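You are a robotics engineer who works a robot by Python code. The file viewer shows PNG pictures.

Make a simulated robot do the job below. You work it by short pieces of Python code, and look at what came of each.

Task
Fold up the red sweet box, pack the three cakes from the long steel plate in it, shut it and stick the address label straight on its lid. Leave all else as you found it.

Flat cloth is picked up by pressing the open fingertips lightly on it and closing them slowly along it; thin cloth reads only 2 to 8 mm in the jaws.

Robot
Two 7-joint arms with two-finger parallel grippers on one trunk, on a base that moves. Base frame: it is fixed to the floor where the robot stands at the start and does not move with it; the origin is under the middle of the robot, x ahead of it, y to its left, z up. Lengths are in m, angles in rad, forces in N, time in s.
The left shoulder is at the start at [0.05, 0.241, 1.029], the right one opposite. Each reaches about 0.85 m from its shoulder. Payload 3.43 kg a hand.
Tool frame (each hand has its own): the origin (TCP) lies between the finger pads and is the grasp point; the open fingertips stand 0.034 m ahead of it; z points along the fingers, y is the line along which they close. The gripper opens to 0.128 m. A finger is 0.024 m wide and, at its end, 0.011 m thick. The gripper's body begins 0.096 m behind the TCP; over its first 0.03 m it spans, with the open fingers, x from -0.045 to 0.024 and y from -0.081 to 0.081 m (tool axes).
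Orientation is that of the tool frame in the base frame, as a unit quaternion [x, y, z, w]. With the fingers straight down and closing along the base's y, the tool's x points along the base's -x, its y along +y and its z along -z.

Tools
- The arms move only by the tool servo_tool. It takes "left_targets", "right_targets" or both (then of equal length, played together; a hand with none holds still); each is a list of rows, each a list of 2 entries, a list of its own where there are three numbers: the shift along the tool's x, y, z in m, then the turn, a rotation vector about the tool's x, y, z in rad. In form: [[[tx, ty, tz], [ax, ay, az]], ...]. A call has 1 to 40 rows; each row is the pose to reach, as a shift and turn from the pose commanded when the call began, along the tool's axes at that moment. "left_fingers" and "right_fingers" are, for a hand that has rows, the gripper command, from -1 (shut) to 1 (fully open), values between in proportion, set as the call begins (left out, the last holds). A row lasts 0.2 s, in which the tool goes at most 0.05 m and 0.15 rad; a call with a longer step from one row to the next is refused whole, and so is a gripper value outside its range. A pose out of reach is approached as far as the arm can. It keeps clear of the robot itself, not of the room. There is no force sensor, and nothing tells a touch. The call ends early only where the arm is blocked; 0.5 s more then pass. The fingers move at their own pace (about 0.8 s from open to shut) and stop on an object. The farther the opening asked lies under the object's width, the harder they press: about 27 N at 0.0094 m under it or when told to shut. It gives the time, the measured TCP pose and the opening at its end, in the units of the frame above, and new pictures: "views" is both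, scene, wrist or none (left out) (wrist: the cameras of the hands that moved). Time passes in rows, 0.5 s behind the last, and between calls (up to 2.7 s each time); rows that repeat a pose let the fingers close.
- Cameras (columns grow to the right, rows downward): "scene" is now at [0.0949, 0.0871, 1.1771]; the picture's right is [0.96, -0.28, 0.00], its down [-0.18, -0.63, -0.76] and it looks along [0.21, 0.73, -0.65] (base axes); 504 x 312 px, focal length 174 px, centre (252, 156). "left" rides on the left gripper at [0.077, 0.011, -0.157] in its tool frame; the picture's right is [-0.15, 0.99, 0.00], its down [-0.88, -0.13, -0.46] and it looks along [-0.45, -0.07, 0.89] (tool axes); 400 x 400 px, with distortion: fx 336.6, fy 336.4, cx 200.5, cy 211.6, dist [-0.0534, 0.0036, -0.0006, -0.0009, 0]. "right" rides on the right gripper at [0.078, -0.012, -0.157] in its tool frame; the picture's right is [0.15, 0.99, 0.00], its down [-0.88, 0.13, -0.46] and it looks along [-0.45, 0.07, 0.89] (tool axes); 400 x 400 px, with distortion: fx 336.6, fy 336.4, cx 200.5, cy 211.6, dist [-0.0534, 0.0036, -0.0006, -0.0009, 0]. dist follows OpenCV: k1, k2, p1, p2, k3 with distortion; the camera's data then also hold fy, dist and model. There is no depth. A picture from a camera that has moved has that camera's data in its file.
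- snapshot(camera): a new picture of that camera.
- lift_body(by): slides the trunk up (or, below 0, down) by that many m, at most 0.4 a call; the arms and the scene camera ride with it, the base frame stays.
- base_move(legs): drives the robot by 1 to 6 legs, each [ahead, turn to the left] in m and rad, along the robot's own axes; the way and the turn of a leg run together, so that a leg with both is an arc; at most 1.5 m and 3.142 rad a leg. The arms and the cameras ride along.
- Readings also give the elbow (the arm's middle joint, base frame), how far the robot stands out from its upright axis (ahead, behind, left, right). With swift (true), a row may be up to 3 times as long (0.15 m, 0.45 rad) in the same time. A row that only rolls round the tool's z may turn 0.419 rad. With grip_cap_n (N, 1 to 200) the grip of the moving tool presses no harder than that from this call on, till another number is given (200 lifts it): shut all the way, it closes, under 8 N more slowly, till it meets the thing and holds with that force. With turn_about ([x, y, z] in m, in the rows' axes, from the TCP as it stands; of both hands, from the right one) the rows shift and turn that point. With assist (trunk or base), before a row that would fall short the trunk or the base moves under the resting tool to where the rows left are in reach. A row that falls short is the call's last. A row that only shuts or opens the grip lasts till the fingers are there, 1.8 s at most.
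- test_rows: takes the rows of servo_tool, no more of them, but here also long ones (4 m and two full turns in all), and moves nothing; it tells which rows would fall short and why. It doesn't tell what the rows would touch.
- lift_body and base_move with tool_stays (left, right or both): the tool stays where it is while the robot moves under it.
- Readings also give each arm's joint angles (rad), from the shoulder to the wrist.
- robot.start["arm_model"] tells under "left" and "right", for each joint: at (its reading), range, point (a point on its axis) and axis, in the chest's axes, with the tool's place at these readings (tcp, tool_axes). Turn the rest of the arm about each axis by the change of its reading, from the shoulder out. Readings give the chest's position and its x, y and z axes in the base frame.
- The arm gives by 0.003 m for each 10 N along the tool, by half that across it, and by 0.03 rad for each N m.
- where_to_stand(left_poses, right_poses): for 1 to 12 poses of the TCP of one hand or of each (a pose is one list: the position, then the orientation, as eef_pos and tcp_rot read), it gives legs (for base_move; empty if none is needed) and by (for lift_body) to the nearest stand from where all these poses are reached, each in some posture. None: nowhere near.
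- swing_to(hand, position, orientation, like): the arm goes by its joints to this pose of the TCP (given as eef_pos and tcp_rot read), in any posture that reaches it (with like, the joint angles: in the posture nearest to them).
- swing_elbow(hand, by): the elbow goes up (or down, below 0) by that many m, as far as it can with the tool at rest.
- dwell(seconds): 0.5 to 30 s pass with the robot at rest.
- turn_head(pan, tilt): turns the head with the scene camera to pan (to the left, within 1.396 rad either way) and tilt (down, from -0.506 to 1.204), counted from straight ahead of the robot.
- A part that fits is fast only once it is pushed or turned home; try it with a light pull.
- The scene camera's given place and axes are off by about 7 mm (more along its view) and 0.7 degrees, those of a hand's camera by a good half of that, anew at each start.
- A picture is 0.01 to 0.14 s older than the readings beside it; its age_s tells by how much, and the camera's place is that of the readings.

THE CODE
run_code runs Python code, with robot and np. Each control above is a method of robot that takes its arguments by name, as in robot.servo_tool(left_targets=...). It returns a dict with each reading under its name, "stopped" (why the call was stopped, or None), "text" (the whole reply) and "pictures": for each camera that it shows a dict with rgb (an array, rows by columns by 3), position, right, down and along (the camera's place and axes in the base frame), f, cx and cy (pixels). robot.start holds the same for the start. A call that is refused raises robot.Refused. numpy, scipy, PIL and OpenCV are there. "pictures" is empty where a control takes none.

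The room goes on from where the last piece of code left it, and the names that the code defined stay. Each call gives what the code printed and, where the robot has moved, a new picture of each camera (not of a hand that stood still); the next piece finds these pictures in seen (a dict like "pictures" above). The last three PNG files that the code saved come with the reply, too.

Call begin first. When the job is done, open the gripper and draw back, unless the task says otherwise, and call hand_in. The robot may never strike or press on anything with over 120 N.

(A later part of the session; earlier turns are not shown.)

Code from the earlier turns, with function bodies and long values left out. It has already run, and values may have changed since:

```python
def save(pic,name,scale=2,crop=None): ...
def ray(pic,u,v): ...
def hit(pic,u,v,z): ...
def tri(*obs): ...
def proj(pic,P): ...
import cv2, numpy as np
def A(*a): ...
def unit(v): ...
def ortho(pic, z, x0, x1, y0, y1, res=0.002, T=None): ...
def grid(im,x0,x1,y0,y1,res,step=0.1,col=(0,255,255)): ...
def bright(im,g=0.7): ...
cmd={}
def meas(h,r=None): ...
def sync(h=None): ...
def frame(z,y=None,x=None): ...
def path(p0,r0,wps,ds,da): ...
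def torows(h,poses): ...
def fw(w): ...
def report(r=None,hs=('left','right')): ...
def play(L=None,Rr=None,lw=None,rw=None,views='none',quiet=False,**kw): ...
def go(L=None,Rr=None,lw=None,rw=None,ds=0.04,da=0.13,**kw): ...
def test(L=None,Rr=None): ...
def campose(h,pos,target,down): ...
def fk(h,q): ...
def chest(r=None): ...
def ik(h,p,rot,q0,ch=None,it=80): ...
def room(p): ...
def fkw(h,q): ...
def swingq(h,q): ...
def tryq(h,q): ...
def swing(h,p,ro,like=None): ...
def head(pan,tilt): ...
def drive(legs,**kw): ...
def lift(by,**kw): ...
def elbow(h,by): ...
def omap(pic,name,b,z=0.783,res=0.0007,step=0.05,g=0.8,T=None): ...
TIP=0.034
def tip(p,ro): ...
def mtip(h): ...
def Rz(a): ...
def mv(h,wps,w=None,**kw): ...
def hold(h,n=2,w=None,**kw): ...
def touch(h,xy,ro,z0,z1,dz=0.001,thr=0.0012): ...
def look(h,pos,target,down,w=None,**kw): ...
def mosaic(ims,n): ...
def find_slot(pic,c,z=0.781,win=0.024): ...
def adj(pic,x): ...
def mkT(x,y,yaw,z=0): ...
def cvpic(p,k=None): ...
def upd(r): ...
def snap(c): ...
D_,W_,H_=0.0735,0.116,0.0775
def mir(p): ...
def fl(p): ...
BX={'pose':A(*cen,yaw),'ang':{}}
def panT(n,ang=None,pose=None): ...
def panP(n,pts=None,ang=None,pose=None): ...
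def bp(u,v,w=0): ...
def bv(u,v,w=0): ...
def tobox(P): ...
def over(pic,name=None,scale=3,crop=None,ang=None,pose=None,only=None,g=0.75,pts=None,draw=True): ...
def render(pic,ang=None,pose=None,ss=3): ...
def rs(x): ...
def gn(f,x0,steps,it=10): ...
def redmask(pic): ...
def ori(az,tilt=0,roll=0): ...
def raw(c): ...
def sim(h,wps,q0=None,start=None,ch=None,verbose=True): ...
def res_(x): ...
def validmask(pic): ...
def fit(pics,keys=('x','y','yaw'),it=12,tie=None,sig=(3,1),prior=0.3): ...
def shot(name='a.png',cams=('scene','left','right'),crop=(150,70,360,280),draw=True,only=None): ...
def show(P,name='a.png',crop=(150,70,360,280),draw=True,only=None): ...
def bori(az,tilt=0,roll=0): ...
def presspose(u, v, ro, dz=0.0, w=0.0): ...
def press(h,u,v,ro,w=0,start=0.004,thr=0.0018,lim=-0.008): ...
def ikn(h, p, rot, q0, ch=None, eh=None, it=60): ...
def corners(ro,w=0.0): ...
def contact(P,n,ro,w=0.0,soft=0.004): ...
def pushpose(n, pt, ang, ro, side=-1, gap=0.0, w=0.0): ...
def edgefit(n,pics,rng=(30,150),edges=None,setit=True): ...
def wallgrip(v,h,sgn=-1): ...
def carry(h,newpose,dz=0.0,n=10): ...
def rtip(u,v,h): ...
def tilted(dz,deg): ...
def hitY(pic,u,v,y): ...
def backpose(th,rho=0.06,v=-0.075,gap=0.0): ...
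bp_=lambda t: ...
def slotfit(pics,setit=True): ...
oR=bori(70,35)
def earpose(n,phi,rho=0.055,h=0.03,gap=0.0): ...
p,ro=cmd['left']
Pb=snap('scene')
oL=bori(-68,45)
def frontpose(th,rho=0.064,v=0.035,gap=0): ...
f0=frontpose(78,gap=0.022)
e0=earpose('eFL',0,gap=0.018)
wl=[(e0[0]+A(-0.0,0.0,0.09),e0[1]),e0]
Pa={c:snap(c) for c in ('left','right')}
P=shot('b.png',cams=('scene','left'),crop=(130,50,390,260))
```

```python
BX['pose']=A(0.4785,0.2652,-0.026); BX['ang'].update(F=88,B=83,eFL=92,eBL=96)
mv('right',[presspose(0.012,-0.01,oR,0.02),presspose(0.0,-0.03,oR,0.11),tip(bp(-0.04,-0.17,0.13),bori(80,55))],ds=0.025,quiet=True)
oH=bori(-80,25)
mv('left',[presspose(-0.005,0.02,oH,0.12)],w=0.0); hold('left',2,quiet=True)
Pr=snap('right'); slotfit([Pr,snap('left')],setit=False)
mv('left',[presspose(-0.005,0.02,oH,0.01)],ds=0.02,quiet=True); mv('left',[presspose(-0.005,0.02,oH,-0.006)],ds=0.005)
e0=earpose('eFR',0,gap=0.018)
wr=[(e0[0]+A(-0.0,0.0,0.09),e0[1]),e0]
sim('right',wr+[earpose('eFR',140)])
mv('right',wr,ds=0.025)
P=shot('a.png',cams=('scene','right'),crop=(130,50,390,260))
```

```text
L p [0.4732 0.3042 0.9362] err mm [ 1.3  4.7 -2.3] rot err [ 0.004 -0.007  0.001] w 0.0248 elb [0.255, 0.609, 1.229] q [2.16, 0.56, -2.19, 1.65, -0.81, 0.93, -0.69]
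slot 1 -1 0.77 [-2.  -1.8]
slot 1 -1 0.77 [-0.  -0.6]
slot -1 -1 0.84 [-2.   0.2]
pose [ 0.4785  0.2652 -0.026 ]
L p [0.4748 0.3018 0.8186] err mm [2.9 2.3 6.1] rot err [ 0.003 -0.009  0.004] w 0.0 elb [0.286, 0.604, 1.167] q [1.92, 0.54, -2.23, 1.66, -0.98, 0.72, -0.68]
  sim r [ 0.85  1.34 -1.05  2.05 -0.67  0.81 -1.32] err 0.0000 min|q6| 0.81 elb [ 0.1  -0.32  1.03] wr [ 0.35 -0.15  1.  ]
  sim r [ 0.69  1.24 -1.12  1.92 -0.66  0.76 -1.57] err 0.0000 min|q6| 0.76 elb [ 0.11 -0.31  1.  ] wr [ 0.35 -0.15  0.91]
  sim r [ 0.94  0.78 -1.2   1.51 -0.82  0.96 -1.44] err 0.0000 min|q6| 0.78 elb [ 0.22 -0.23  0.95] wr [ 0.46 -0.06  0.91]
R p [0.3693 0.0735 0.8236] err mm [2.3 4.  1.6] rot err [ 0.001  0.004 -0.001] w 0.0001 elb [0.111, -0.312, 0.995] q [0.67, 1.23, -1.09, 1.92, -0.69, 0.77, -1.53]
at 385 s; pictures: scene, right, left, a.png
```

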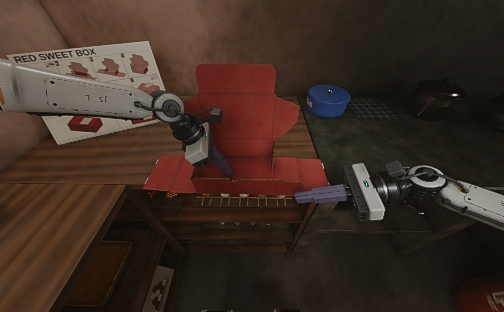

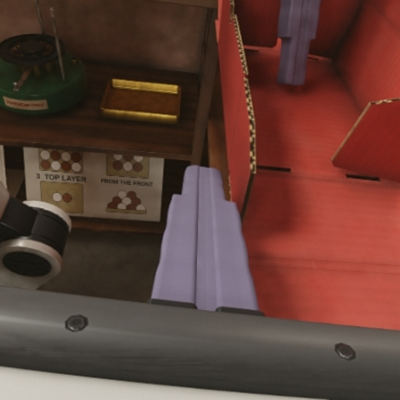

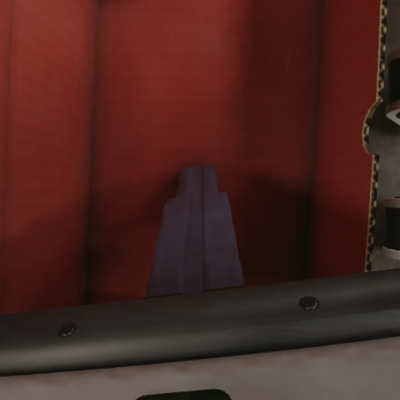

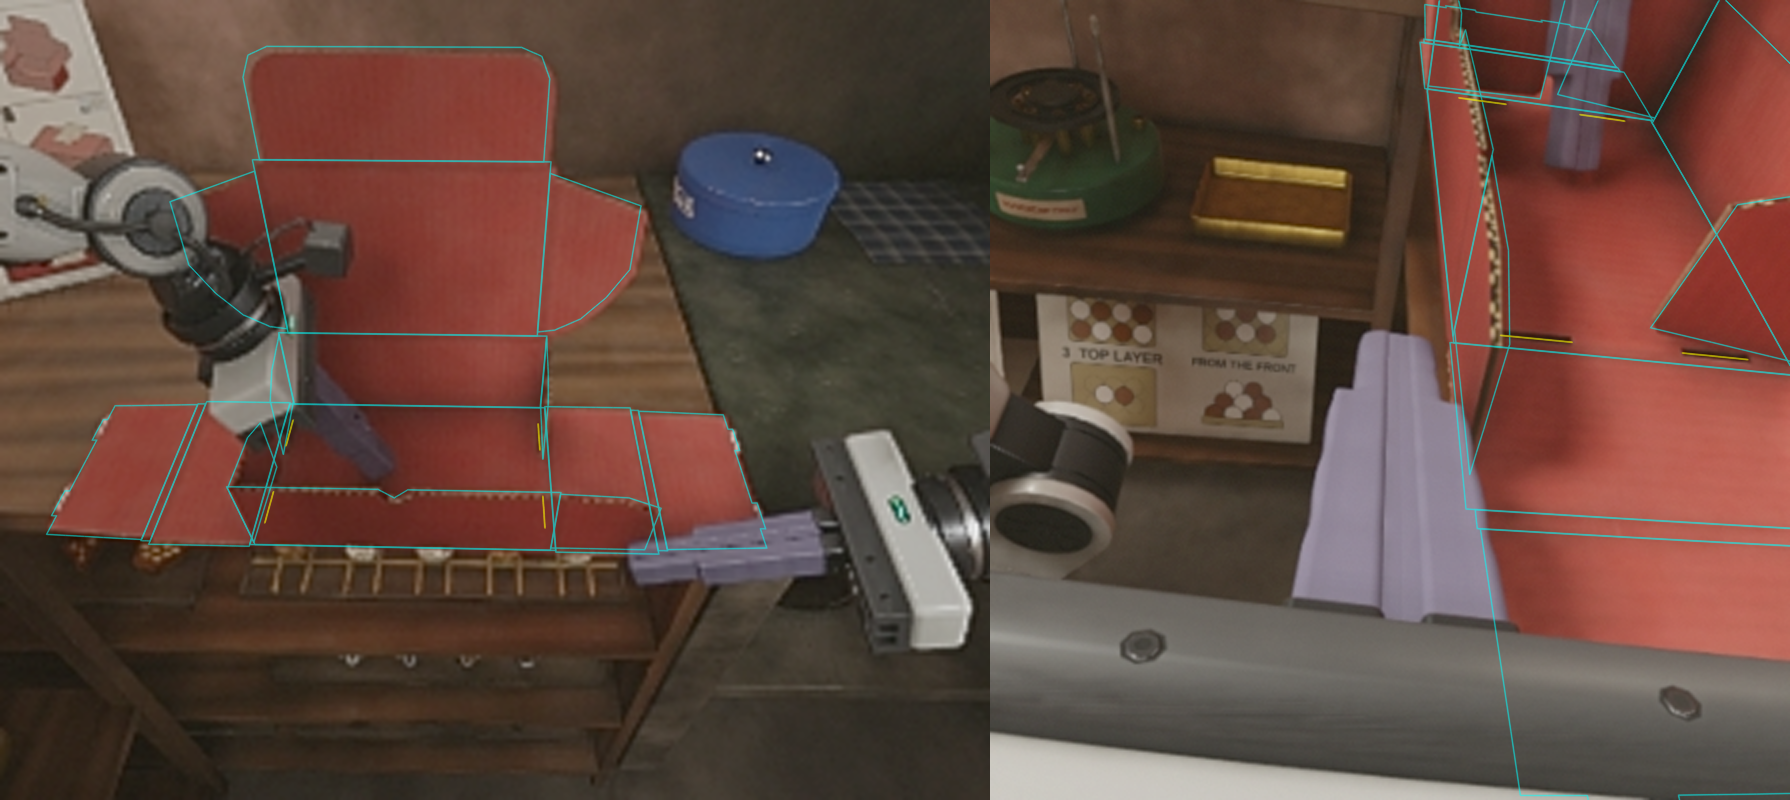

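```python
p,ro=cmd['right']; cmd['right']=(p+A(0.001,0.003,0.001),ro)
p,ro=cmd['left']; cmd['left']=(p+A(0.0015,0.003,0.0),ro)
BX['pose']=A(0.4775,0.2645,-0.026)
mv('right',[earpose('eFR',t) for t in (0,15,30,45,60,75,90,105,120,132,141)],ds=0.008)
mv('right',[earpose('eFR',t) for t in (120,100,80)]+[earpose('eFR',75,gap=0.03)],ds=0.01,quiet=True)
mv('right',tip(bp(0,-0.17,0.12),bori(90,25)),w=0.06); hold('right',1,quiet=True)
BX['ang']['eFR']=92
P=shot('b.png',cams=('scene','right'),crop=(130,50,390,260))
```

```text
R p [0.4503 0.1593 0.8221] err mm [ 1.3 -1.6  2.6] rot err [-0.002 -0.    -0.002] w 0.0001 elb [0.218, -0.23, 0.952] q [0.92, 0.78, -1.17, 1.51, -0.84, 0.97, -1.43]
R p [0.4744 0.0784 0.9321] err mm [ 1.6 -1.8 -0.5] rot err [-0.001  0.005 -0.003] w 0.0603 elb [0.265, -0.226, 1.081] q [1.54, 0.77, -1.33, 1.62, -1.3, 1.46, -0.68]
at 396 s; pictures: scene, right, b.png
```

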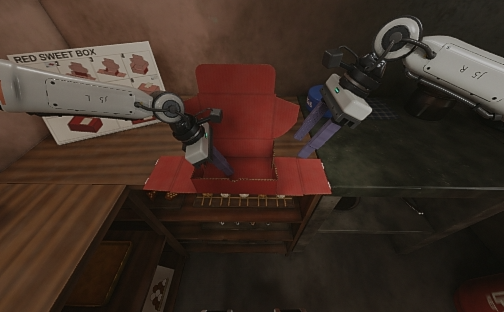

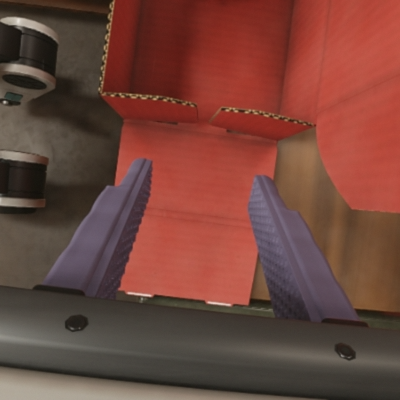

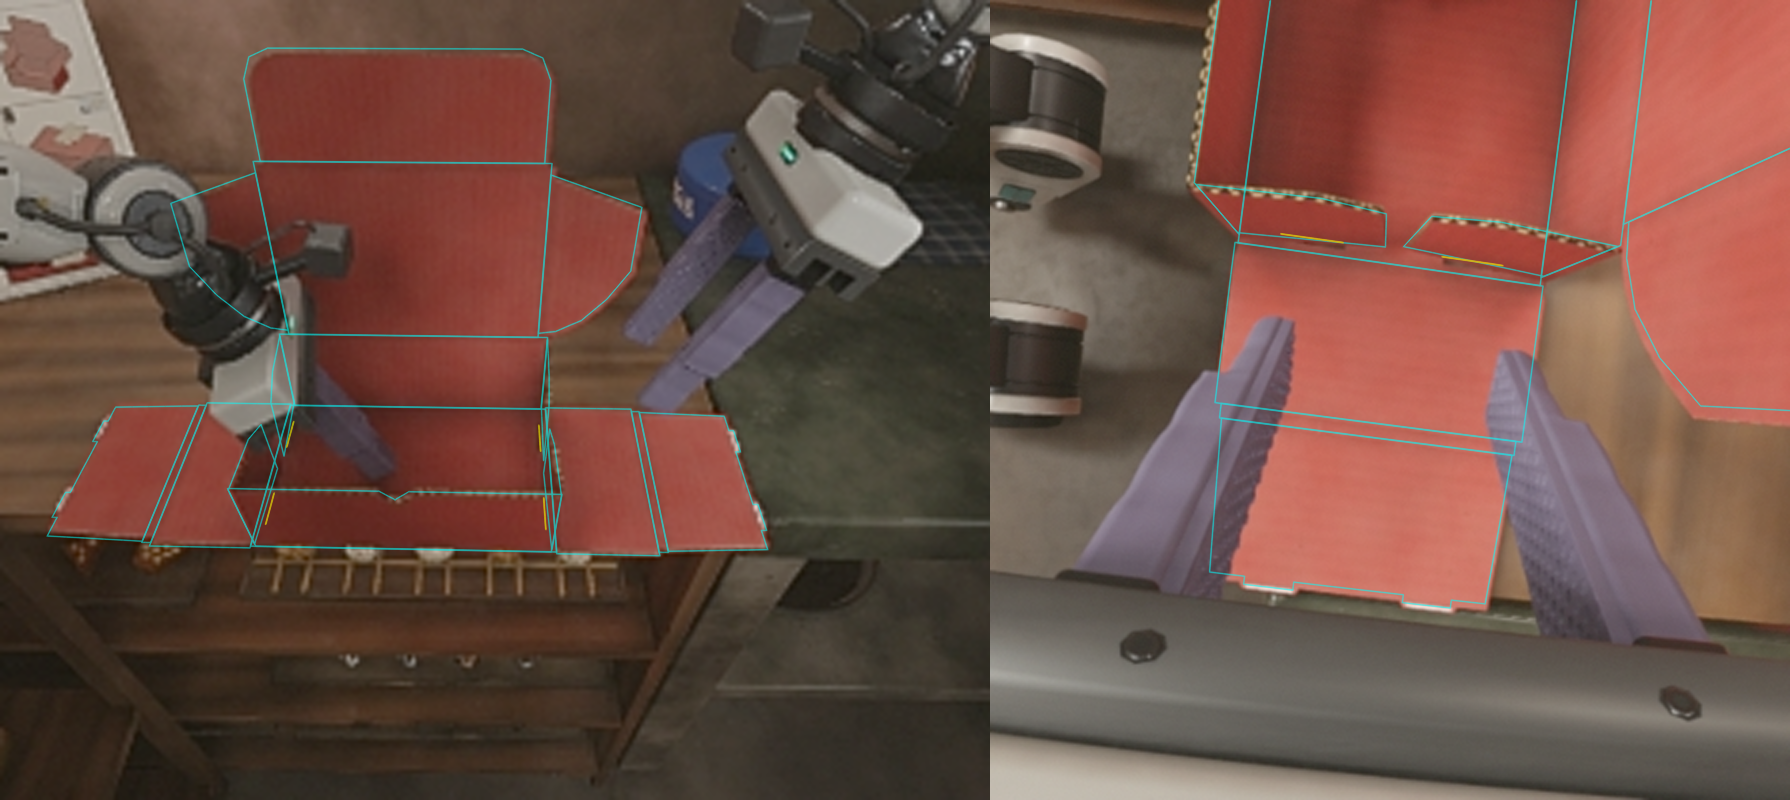

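```python
sync('right')
def sideA(sd,th,gap=0.0):
    sv=1 if sd=='L' else -1
    ro=bori(-sv*np.interp(th,[30,88],[55,75]),55); u=np.interp(th,[15,60],[-0.058,-0.03])
    return pushpose('o'+sd,(u,sv*0.176),{'o'+sd:th},ro,gap=gap)
s0=sideA('R',-32)
wr=[(s0[0]+A(-0.05,-0.02,0.12),s0[1]),(s0[0]+A(-0.045,0,0),s0[1]),s0]
arc=[sideA('R',t) for t in (-20,-10,0,10,20,30,40,50,60,70,80,87)]
sim('right',wr+arc[-1:]); print([(w[0]+w[1].apply([0,0,TIP])).round(3) for w in wr])
mv('right',wr[:2],w=0.0,ds=0.03)
mv('right',wr[2:]+arc[:7],ds=0.008)
BX['ang']['oR']=40
P=shot('a.png',cams=('scene','right'),crop=(130,50,390,260))
```

```text
sim r [ 1.05  1.54 -1.38  2.49 -1.9   0.42  0.08] err 0.0079 min|q6| 0.42 elb [ 0.06 -0.34  1.07] wr [ 0.23 -0.1   1.01]
  sim r [ 0.69  1.31 -1.42  2.31 -2.75  0.31  0.6 ] err 0.0034 min|q6| 0.31 elb [ 0.09 -0.32  1.01] wr [ 0.23 -0.08  0.89]
  sim r [ 0.89  1.23 -1.53  2.18 -2.49  0.28  0.43] err 0.0000 min|q6| 0.28 elb [ 0.12 -0.31  1.01] wr [ 0.28 -0.08  0.89]
  sim r [ 1.47  1.09 -1.76  1.96 -1.05  0.5  -0.84] err 0.0002 min|q6| 0.23 elb [ 0.19 -0.29  1.06] wr [ 0.38 -0.08  0.99]
[array([0.357, 0.08 , 0.859]), array([0.362, 0.1  , 0.739]), array([0.407, 0.1  , 0.739])]
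L p [0.4749 0.303  0.8199] err mm [1.5 0.5 7.4] rot err [ 0.002 -0.01   0.005] w 0.0 elb [0.283, 0.603, 1.168] q [1.92, 0.54, -2.24, 1.65, -0.98, 0.71, -0.68]
R p [0.3432 0.0567 0.8828] err mm [ -2.3 -20.8 124.2] rot err [-0.012  0.002  0.015] w 0.0001 elb [0.056, -0.337, 1.077] q [1.06, 1.55, -1.37, 2.51, -1.92, 0.46, 0.11]
['right hand out of reach, approached as far as the arm can: row 7 (row 7: joint 4 at its end (1 is at the shoulder); short by 0.004 m and 0.017 rad)']
Traceback (most recent call last):
  File "code67", line 11, in <module>
    mv('right',wr[:2],w=0.0,ds=0.03)
    ~~^^^^^^^^^^^^^^^^^^^^^^^^^^^^^^
  File "code25", line 8, in mv
    return go(L=wps,lw=w,**kw) if h=='left' else go(Rr=wps,rw=w,**kw)
                                                 ~~^^^^^^^^^^^^^^^^^^
RuntimeError: stopped: None
at 397 s; pictures: scene, right
```

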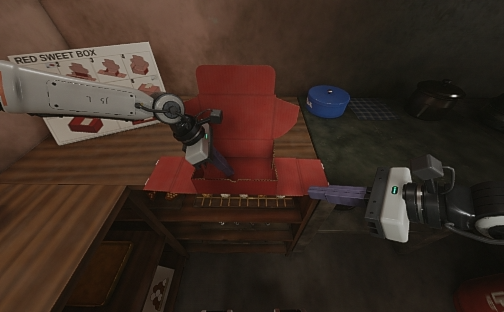

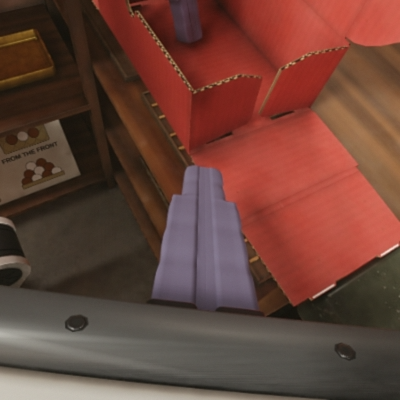

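```python
def sideA(sd,th,gap=0.0):
    sv=1 if sd=='L' else -1
    ro=bori(-sv*np.interp(th,[20,88],[58,78]),np.interp(th,[20,88],[52,48])); u=np.interp(th,[15,60],[-0.058,-0.03])
    return pushpose('o'+sd,(u,sv*0.176),{'o'+sd:th},ro,gap=gap)
s0=sideA('R',-34)
wr=[(s0[0]+A(-0.035,-0.005,0.08),s0[1]),(s0[0]+A(-0.035,0,0),s0[1]),s0]
arc=[sideA('R',t) for t in (-20,-10,0,10,20,30,40,50,60,70,80,87)]
sim('right',wr+arc[6:7]+arc[-1:]); test(Rr=wr+arc)
```

```text
sim r [ 1.    1.4  -1.42  2.41 -2.06  0.47  0.15] err 0.0000 min|q6| 0.46 elb [ 0.09 -0.33  1.05] wr [ 0.26 -0.08  0.98]
  sim r [ 0.8   1.28 -1.47  2.26 -2.39  0.34  0.28] err 0.0000 min|q6| 0.34 elb [ 0.11 -0.32  1.01] wr [ 0.26 -0.08  0.9 ]
  sim r [ 0.93  1.22 -1.53  2.16 -2.2   0.34  0.14] err 0.0000 min|q6| 0.34 elb [ 0.13 -0.31  1.01] wr [ 0.29 -0.08  0.9 ]
  sim r [ 1.23  1.25 -1.56  2.12 -1.54  0.5  -0.36] err 0.0000 min|q6| 0.35 elb [ 0.14 -0.31  1.05] wr [ 0.34 -0.09  0.98]
  sim r [ 1.31  1.04 -1.49  1.93 -1.27  0.75 -0.65] err 0.0000 min|q6| 0.56 elb [ 0.2  -0.28  1.04] wr [ 0.4  -0.06  1.01]
every row is in reach
at 397 s; pictures: scene
```

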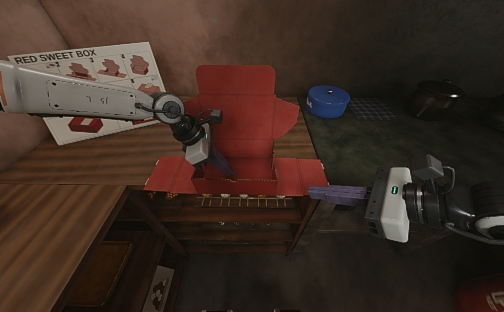

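```python
mv('right',wr[:2],ds=0.025)
mv('right',wr[2:]+arc[:7],ds=0.008)
BX['ang']['oR']=40
P=shot('a.png',cams=('scene','right'),crop=(130,50,390,260))
```

```text
R p [0.3611 0.079  0.7583] err mm [ 3.5  0.5 -0.9] rot err [ 0.002 -0.001  0.002] w 0.0001 elb [0.112, -0.316, 1.012] q [0.84, 1.27, -1.51, 2.26, -2.4, 0.33, 0.29]
R p [0.422  0.0721 0.8282] err mm [ 1.8  2.4 -2.7] rot err [-0.004  0.006  0.004] w 0.0001 elb [0.147, -0.31, 1.048] q [1.25, 1.23, -1.58, 2.11, -1.54, 0.5, -0.36]
at 404 s; pictures: scene, right, a.png
```

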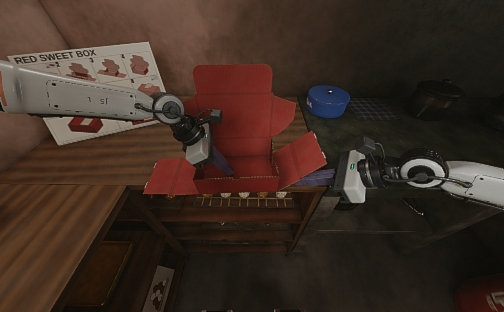

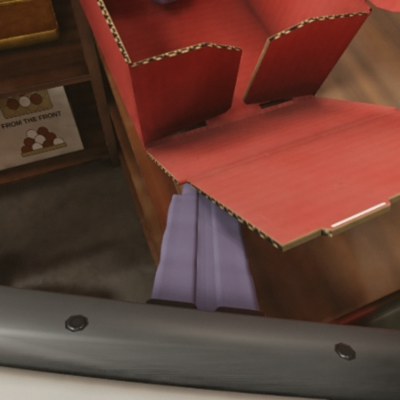

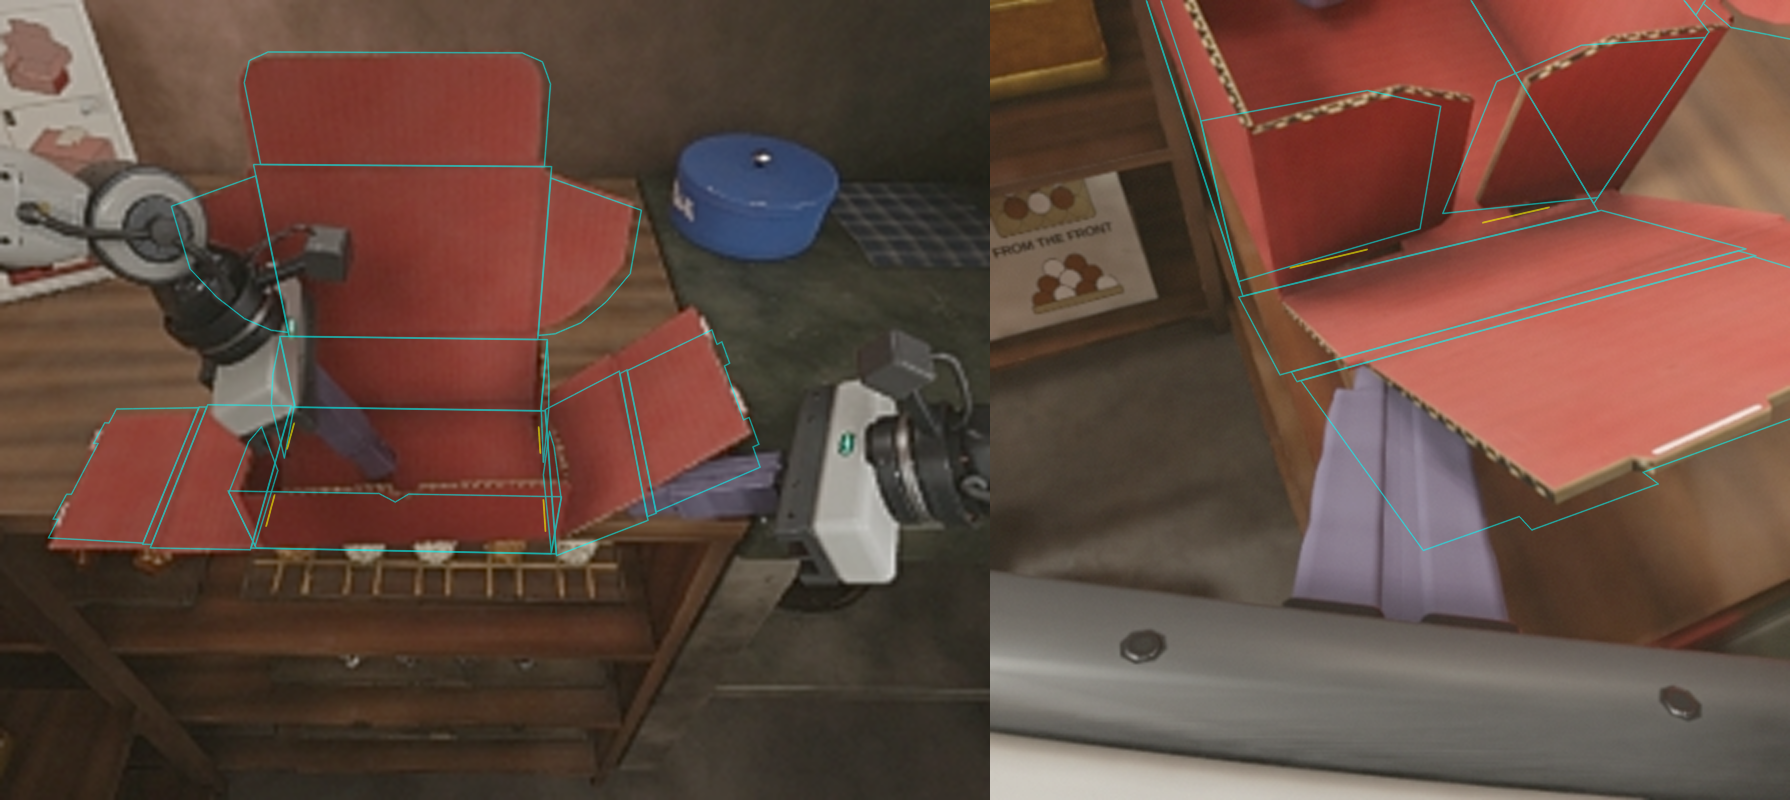

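```python
BX['pose']=A(0.479,0.263,0.05)
fit([P['scene'],P['right']],('x','y','yaw','oR','B'))
P['left']=snap('left')
show(P,'a.png',crop=(130,50,390,260)); print(tobox(mtip('right')),tobox(mtip('left')))
```

```text
fit [0.4817 0.2608 0.045 ] {'F': 88.0, 'B': 84.3, 'eBR': 92.0, 'lid': 0.0, 'T': 0.0, 'eBL': 96.0, 'eFL': 92.0, 'eFR': 92.0, 'oR': 44.8} res 1523.7
[-0.0551 -0.1631  0.0248] [0.0007 0.0279 0.0059]
at 404 s; pictures: a.png, w_a.png
```

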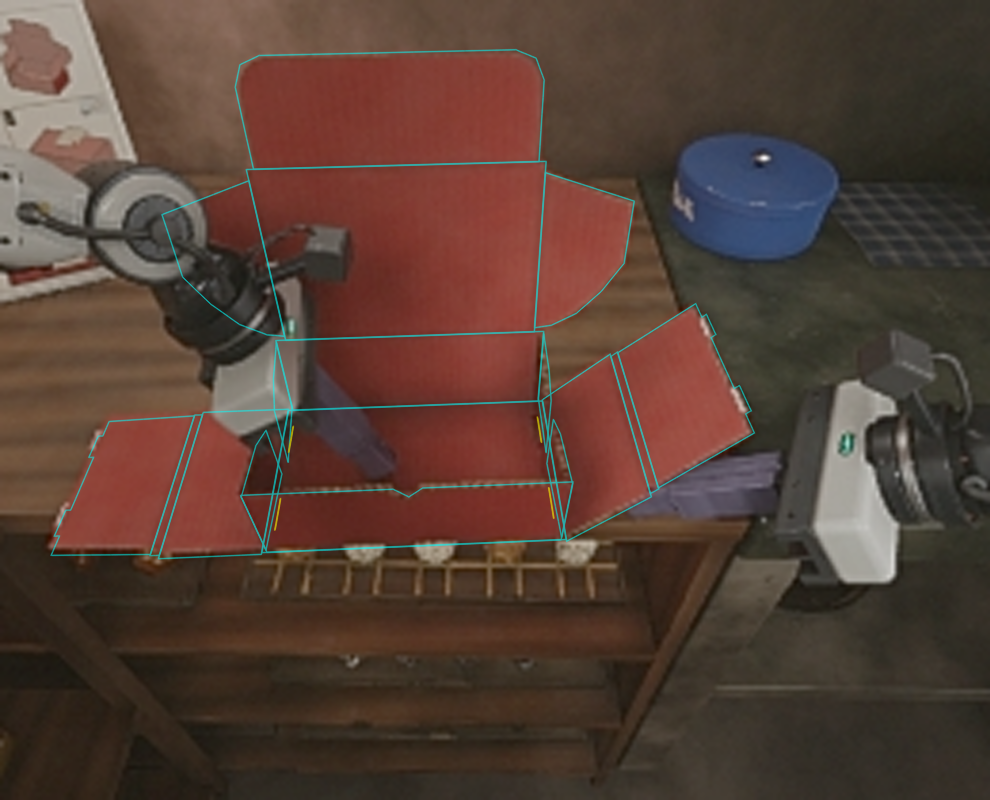

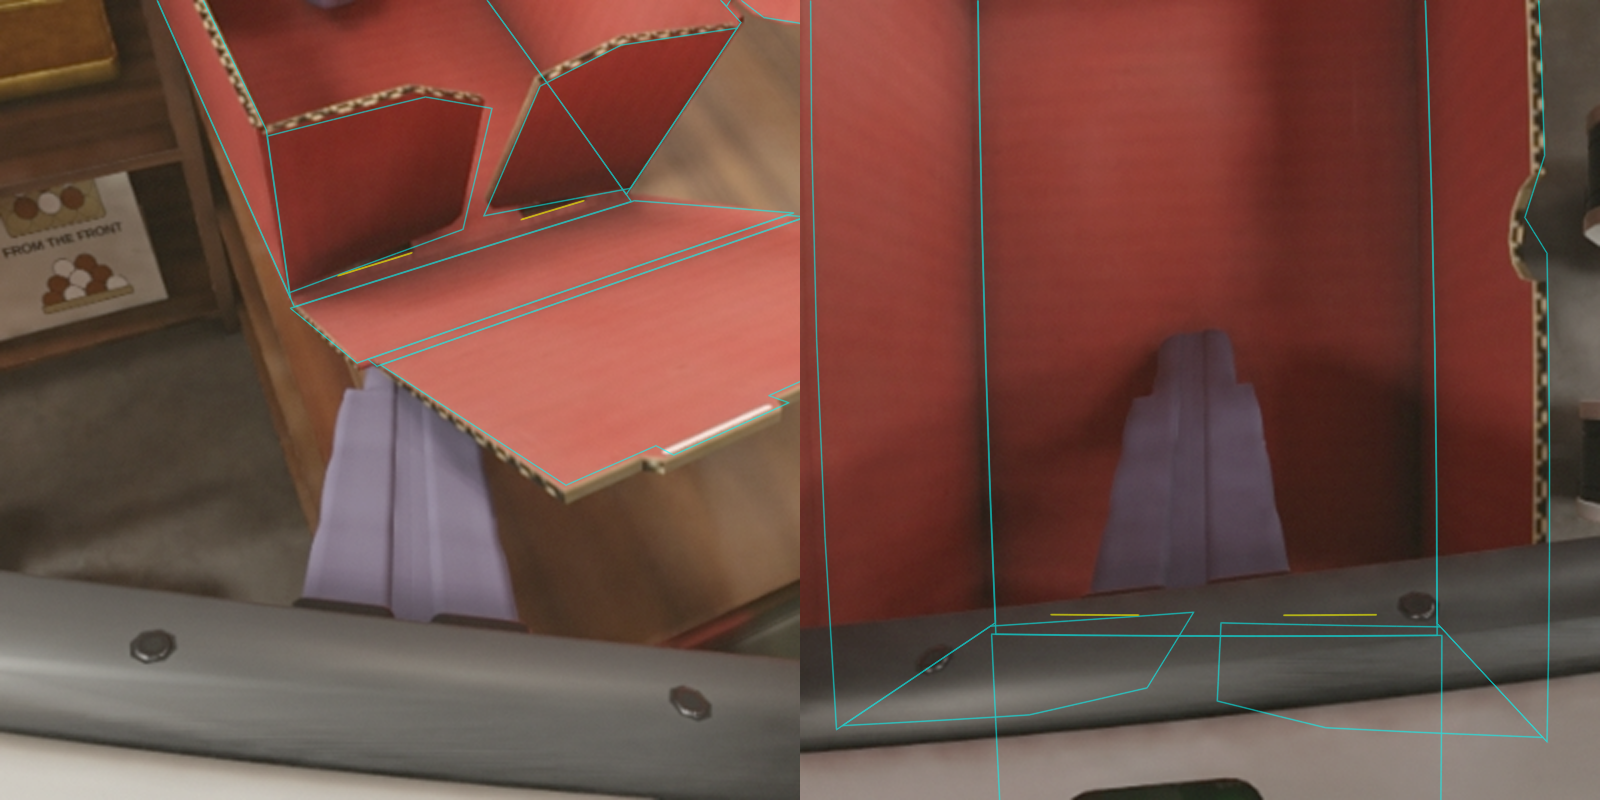

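```python
BX['pose']=A(0.4812,0.263,0.042)
def sideA(sd,th,gap=0.0,u=-0.046):
    sv=1 if sd=='L' else -1
    ro=bori(-sv*np.interp(th,[20,88],[58,78]),np.interp(th,[20,88],[52,48]))
    return pushpose('o'+sd,(u,sv*0.176),{'o'+sd:th},ro,gap=gap)
print(cmd['right'][0],sideA('R',45)[0],sideA('R',50)[0])
mv('right',[sideA('R',t) for t in (52,60,70,80,88)],ds=0.007)
BX['ang']['oR']=88
P=shot('a.png',cams=('scene','right'),crop=(130,50,390,260))
```

```text
[0.4202 0.0696 0.8309] [0.4346 0.0677 0.8351] [0.4354 0.0712 0.839 ]
R p [0.4392 0.109  0.8542] err mm [ 0.   1.7 -2. ] rot err [ 0.003 -0.     0.002] w 0.0001 elb [0.203, -0.275, 1.039] q [1.3, 1.02, -1.47, 1.87, -1.18, 0.81, -0.8]
at 406 s; pictures: scene, right, a.png
```

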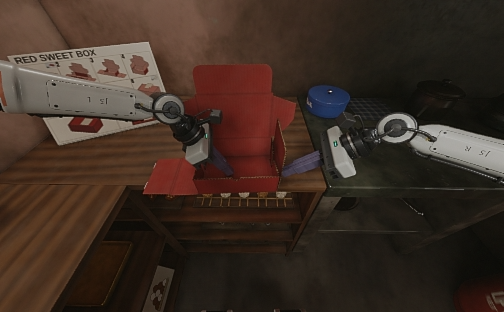

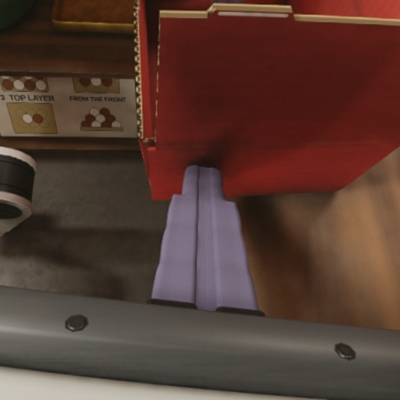

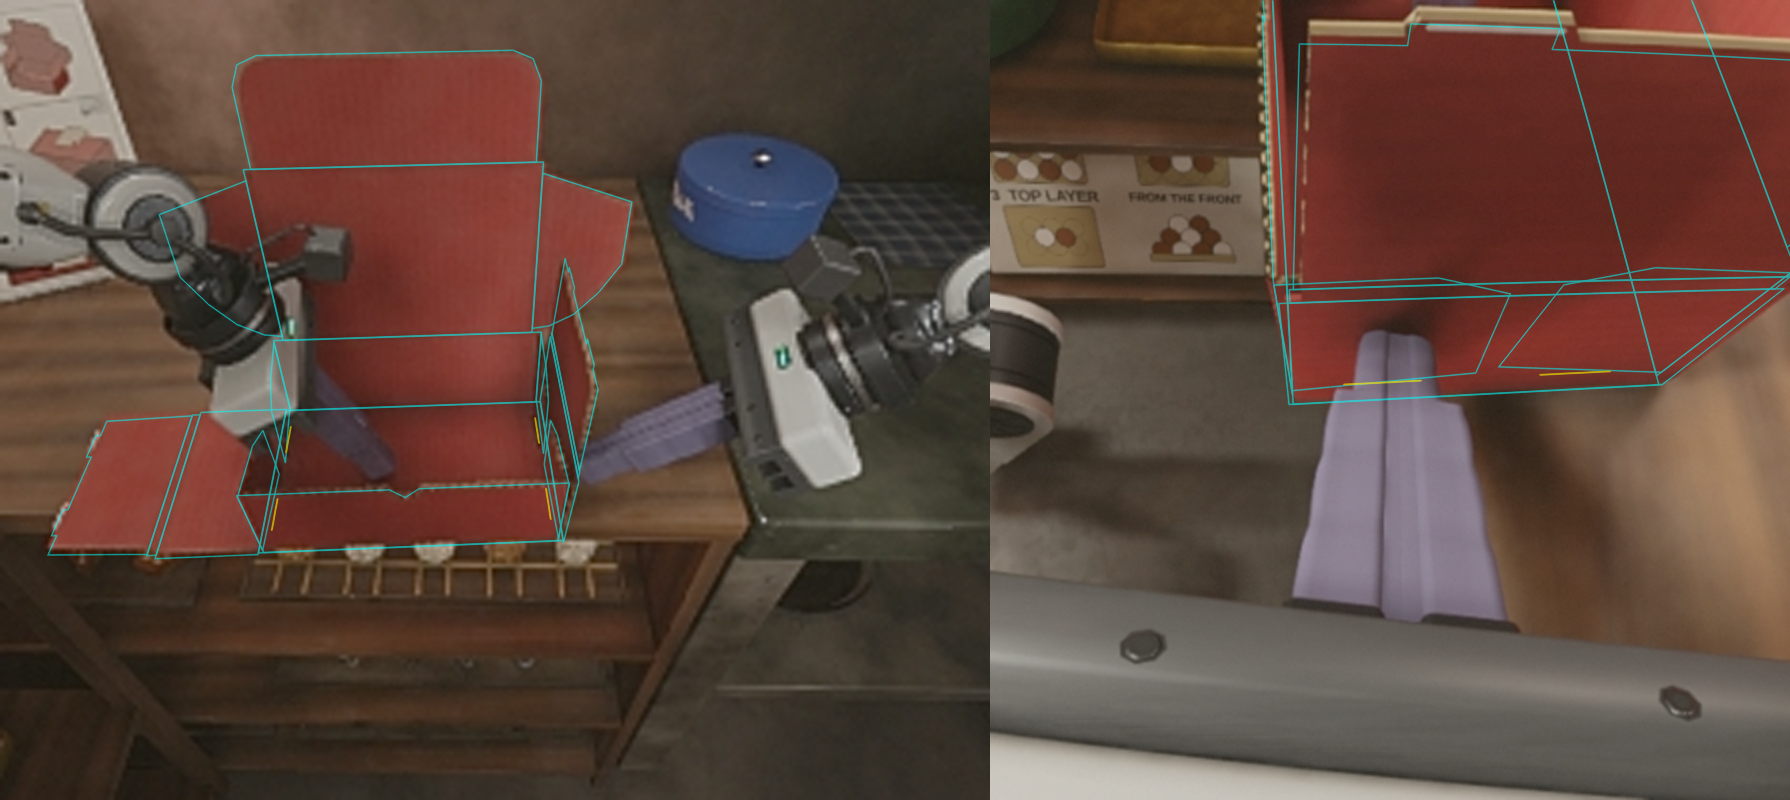

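```python
mv('right',[sideA('R',t) for t in (70,55,40,28)],ds=0.012,quiet=True)
p,ro=cmd['right']; mv('right',[(p+A(-0.03,-0.10,0.02),ro)],ds=0.025,quiet=True)
mv('left',[presspose(-0.003,0.02,oH,0.012)],quiet=True); oH=bori(-85,25)
mv('left',[presspose(-0.003,0.018,oH,0.012)],w=0.045,quiet=True); hold('left',1,quiet=True); sync('left')
mv('left',[presspose(-0.003,0.018,oH,-0.006)],ds=0.005)
BX['ang']['oR']=45
P={c:snap(c) for c in ('scene','right')}
fit(list(P.values()),('x','y','yaw','oR','B')); show(P,'a.png',crop=(130,50,390,260))
def sori(sd,tilt):
    sv=1 if sd=='L' else -1; t=np.radians(tilt)
    return frame(bv(0,-sv*np.sin(t),-np.cos(t)),x=bv(-1,0,0))
def sideB(sd,th,phi,tilt,w,r=0.062,u=0.0,gap=0.0):
    sv=1 if sd=='L' else -1; ro=sori(sd,tilt); t=np.radians(tilt)
    a={**BX['ang'],'o'+sd:th,'s'+sd:phi/2,'i'+sd:phi/2}; T=panT('i'+sd,a); n=-T[:3,2]
    Pc=panP('i'+sd,[(u,sv*(0.2+r))],a)[0]+n*(0.0015+gap)
    e=bv(0,sv*np.cos(t),-np.sin(t))       # from inner finger toward outer finger
    k=1/(1+np.exp(np.clip(-(e@n)/0.12,-30,30)))  # 1: back corner touches, 0: pad corner
    padtip=Pc+e*0.009*k
    return tip(padtip+e*w/2,ro),tobox(padtip),tobox(padtip+e*w)
for a in ((45,0,45,0.085),(60,12,42,0.085),(75,25,38,0.085),(90,40,34,0.085),(90,60,30,0.085),(90,75,30,0.085),(90,90,30,0.083),(90,105,21,0.075),(90,120,12,0.065),(90,135,3,0.054),(90,145,0,0.046)):
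    ps,pi,po=sideB('R',*a); print(a,pi.round(3),po.round(3))
b0=sideB('R',42,0,45,0.085,gap=0.035)[0]
wr=[tip(bp(-0.03,-0.3,0.13),Rz(1.2)*Rz(0)*ori(90,0)),(b0[0]+bv(0,-0.03,0),b0[1]),b0]
sim('right',wr[1:]+[sideB('R',90,60,30,0.085)[0],sideB('R',90,145,0,0.046)[0]])
```

```text
L p [0.4758 0.2956 0.8183] err mm [0.2 0.5 5.8] rot err [-0.004 -0.004 -0.006] w 0.045 elb [0.284, 0.598, 1.162] q [1.89, 0.52, -2.21, 1.63, -0.97, 0.74, -0.71]
fit [0.4814 0.2605 0.0397] {'F': 88.0, 'B': 85.1, 'eBR': 92.0, 'lid': 0.0, 'T': 0.0, 'eBL': 96.0, 'eFL': 92.0, 'eFR': 92.0, 'oR': 49.5} res 599.7
(45, 0, 45, 0.085) [ 0.    -0.227  0.096] [ 0.    -0.287  0.036]
(60, 12, 42, 0.085) [-0.    -0.185  0.126] [-0.    -0.248  0.069]
(75, 25, 38, 0.085) [ 0.    -0.134  0.137] [ 0.    -0.201  0.085]
(90, 40, 34, 0.085) [ 0.    -0.082  0.127] [ 0.    -0.152  0.08 ]
(90, 60, 30, 0.085) [ 0.    -0.063  0.113] [ 0.    -0.137  0.071]
(90, 75, 30, 0.085) [ 0.    -0.053  0.1  ] [-0.    -0.127  0.057]
(90, 90, 30, 0.083) [ 0.    -0.049  0.083] [ 0.    -0.121  0.042]
(90, 105, 21, 0.075) [-0.    -0.05   0.067] [-0.   -0.12  0.04]
(90, 120, 12, 0.065) [-0.    -0.056  0.051] [ 0.    -0.119  0.037]
(90, 135, 3, 0.054) [-0.    -0.065  0.037] [-0.    -0.119  0.034]
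(90, 145, 0, 0.046) [-0.    -0.073  0.029] [-0.    -0.119  0.029]
  sim r [ 0.85  0.83 -0.54  1.19 -1.38  1.7  -2.98] err 0.0002 min|q6| 0.65 elb [ 0.2  -0.25  0.96] wr [ 0.5  -0.25  1.01]
  sim r [ 0.83  0.81 -0.55  1.27 -1.39  1.66 -2.91] err 0.0000 min|q6| 1.66 elb [ 0.21 -0.24  0.95] wr [ 0.5  -0.22  1.01]
  sim r [ 1.11  0.48 -0.8   1.54 -1.67  1.68 -2.28] err 0.0000 min|q6| 1.63 elb [ 0.29 -0.15  0.98] wr [0.49 0.03 1.11]
  sim r [ 1.26  0.23 -1.13  1.38 -1.95  1.86 -2.14] err 0.0000 min|q6| 1.70 elb [ 0.32 -0.08  1.  ] wr [0.49 0.17 1.08]
at 412 s; pictures: scene, right, left, a.png
```

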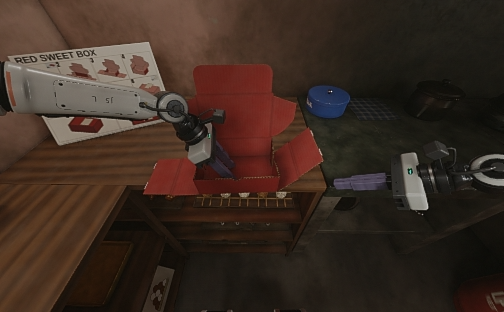

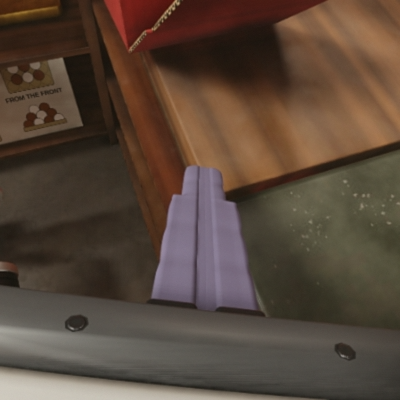

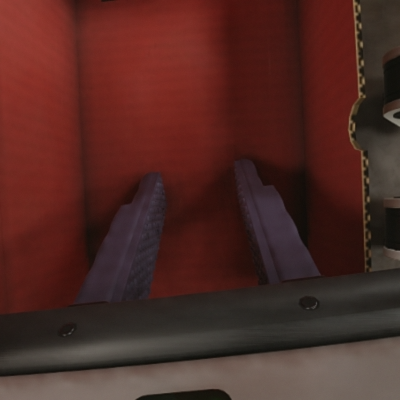

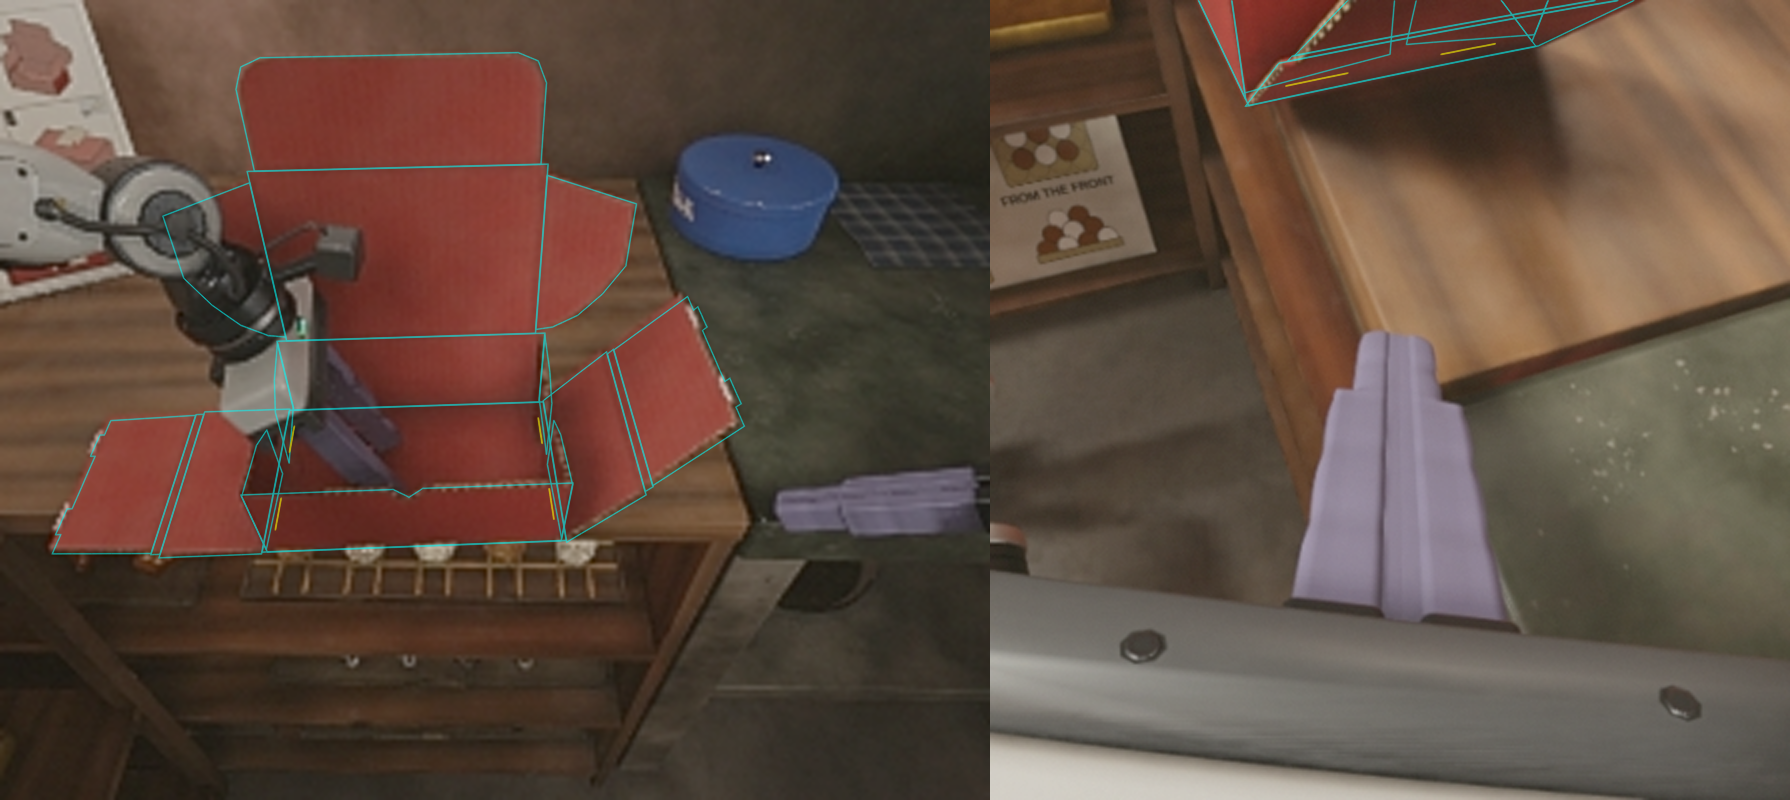

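```python
BX['pose']=A(0.4814,0.2615,0.04)
U0=-0.003
b0=sideB('R',49,0,38,0.085,gap=0.025,u=U0)[0]
wr=[(b0[0]+bv(-0.02,-0.035,0.01),Rz(-0.25)*b0[1]),(b0[0]+bv(0,-0.015,0),Rz(-0.08)*b0[1]),b0]
ph1=[sideB('R',*a,u=U0)[0] for a in ((49,0,38,0.085),(56,6,38,0.085),(63,12,38,0.085),(70,19,37,0.085),(77,26,36,0.085),(84,33,35,0.085),(90,40,34,0.085),(90,50,32,0.085),(90,60,30,0.085))]
sim('right',wr+ph1[-1:])
p,ro=cmd['right']
mv('right',[(p+A(0,-0.03,0.05),ro),wr[0]],w=0.085,ds=0.02); sync('right')
mv('right',wr[1:],ds=0.015)
mv('right',ph1,ds=0.008)
BX['ang'].update(oR=90,sR=30,iR=30)
P=shot('a.png',crop=(130,50,390,260))
```

```text
sim r [ 1.28  1.2  -1.26  1.61 -1.11  1.25 -2.62] err 0.0002 min|q6| 0.65 elb [ 0.16 -0.31  1.05] wr [ 0.44 -0.21  1.07]
  sim r [ 1.29  1.04 -1.26  1.43 -1.1   1.36 -2.78] err 0.0000 min|q6| 1.28 elb [ 0.2  -0.28  1.04] wr [ 0.48 -0.19  1.06]
  sim r [ 1.3   0.99 -1.27  1.4  -1.1   1.4  -2.83] err 0.0000 min|q6| 1.40 elb [ 0.21 -0.27  1.04] wr [ 0.5  -0.18  1.06]
  sim r [ 1.47  0.65 -1.36  1.55 -1.31  1.32 -2.3 ] err 0.0000 min|q6| 1.32 elb [ 0.29 -0.19  1.07] wr [0.49 0.03 1.11]
R p [ 0.4737 -0.0662  0.8777] err mm [ 2.2  1.3 -2. ] rot err [0.003 0.003 0.004] w 0.0855 elb [0.159, -0.306, 1.059] q [1.31, 1.19, -1.3, 1.59, -1.1, 1.24, -2.63]
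R p [ 0.4896 -0.0321  0.869 ] err mm [-0.5 -0.4 -0.7] rot err [-0.005 -0.003 -0.003] w 0.0855 elb [0.211, -0.274, 1.044] q [1.32, 0.99, -1.3, 1.4, -1.09, 1.38, -2.83]
R p [0.4822 0.1444 0.9011] err mm [-0.9  0.2 -2. ] rot err [-0.003 -0.003 -0.002] w 0.0852 elb [0.288, -0.197, 1.076] q [1.52, 0.65, -1.43, 1.56, -1.28, 1.28, -2.3]
at 424 s; pictures: scene, right, a.png, w_a.png
```

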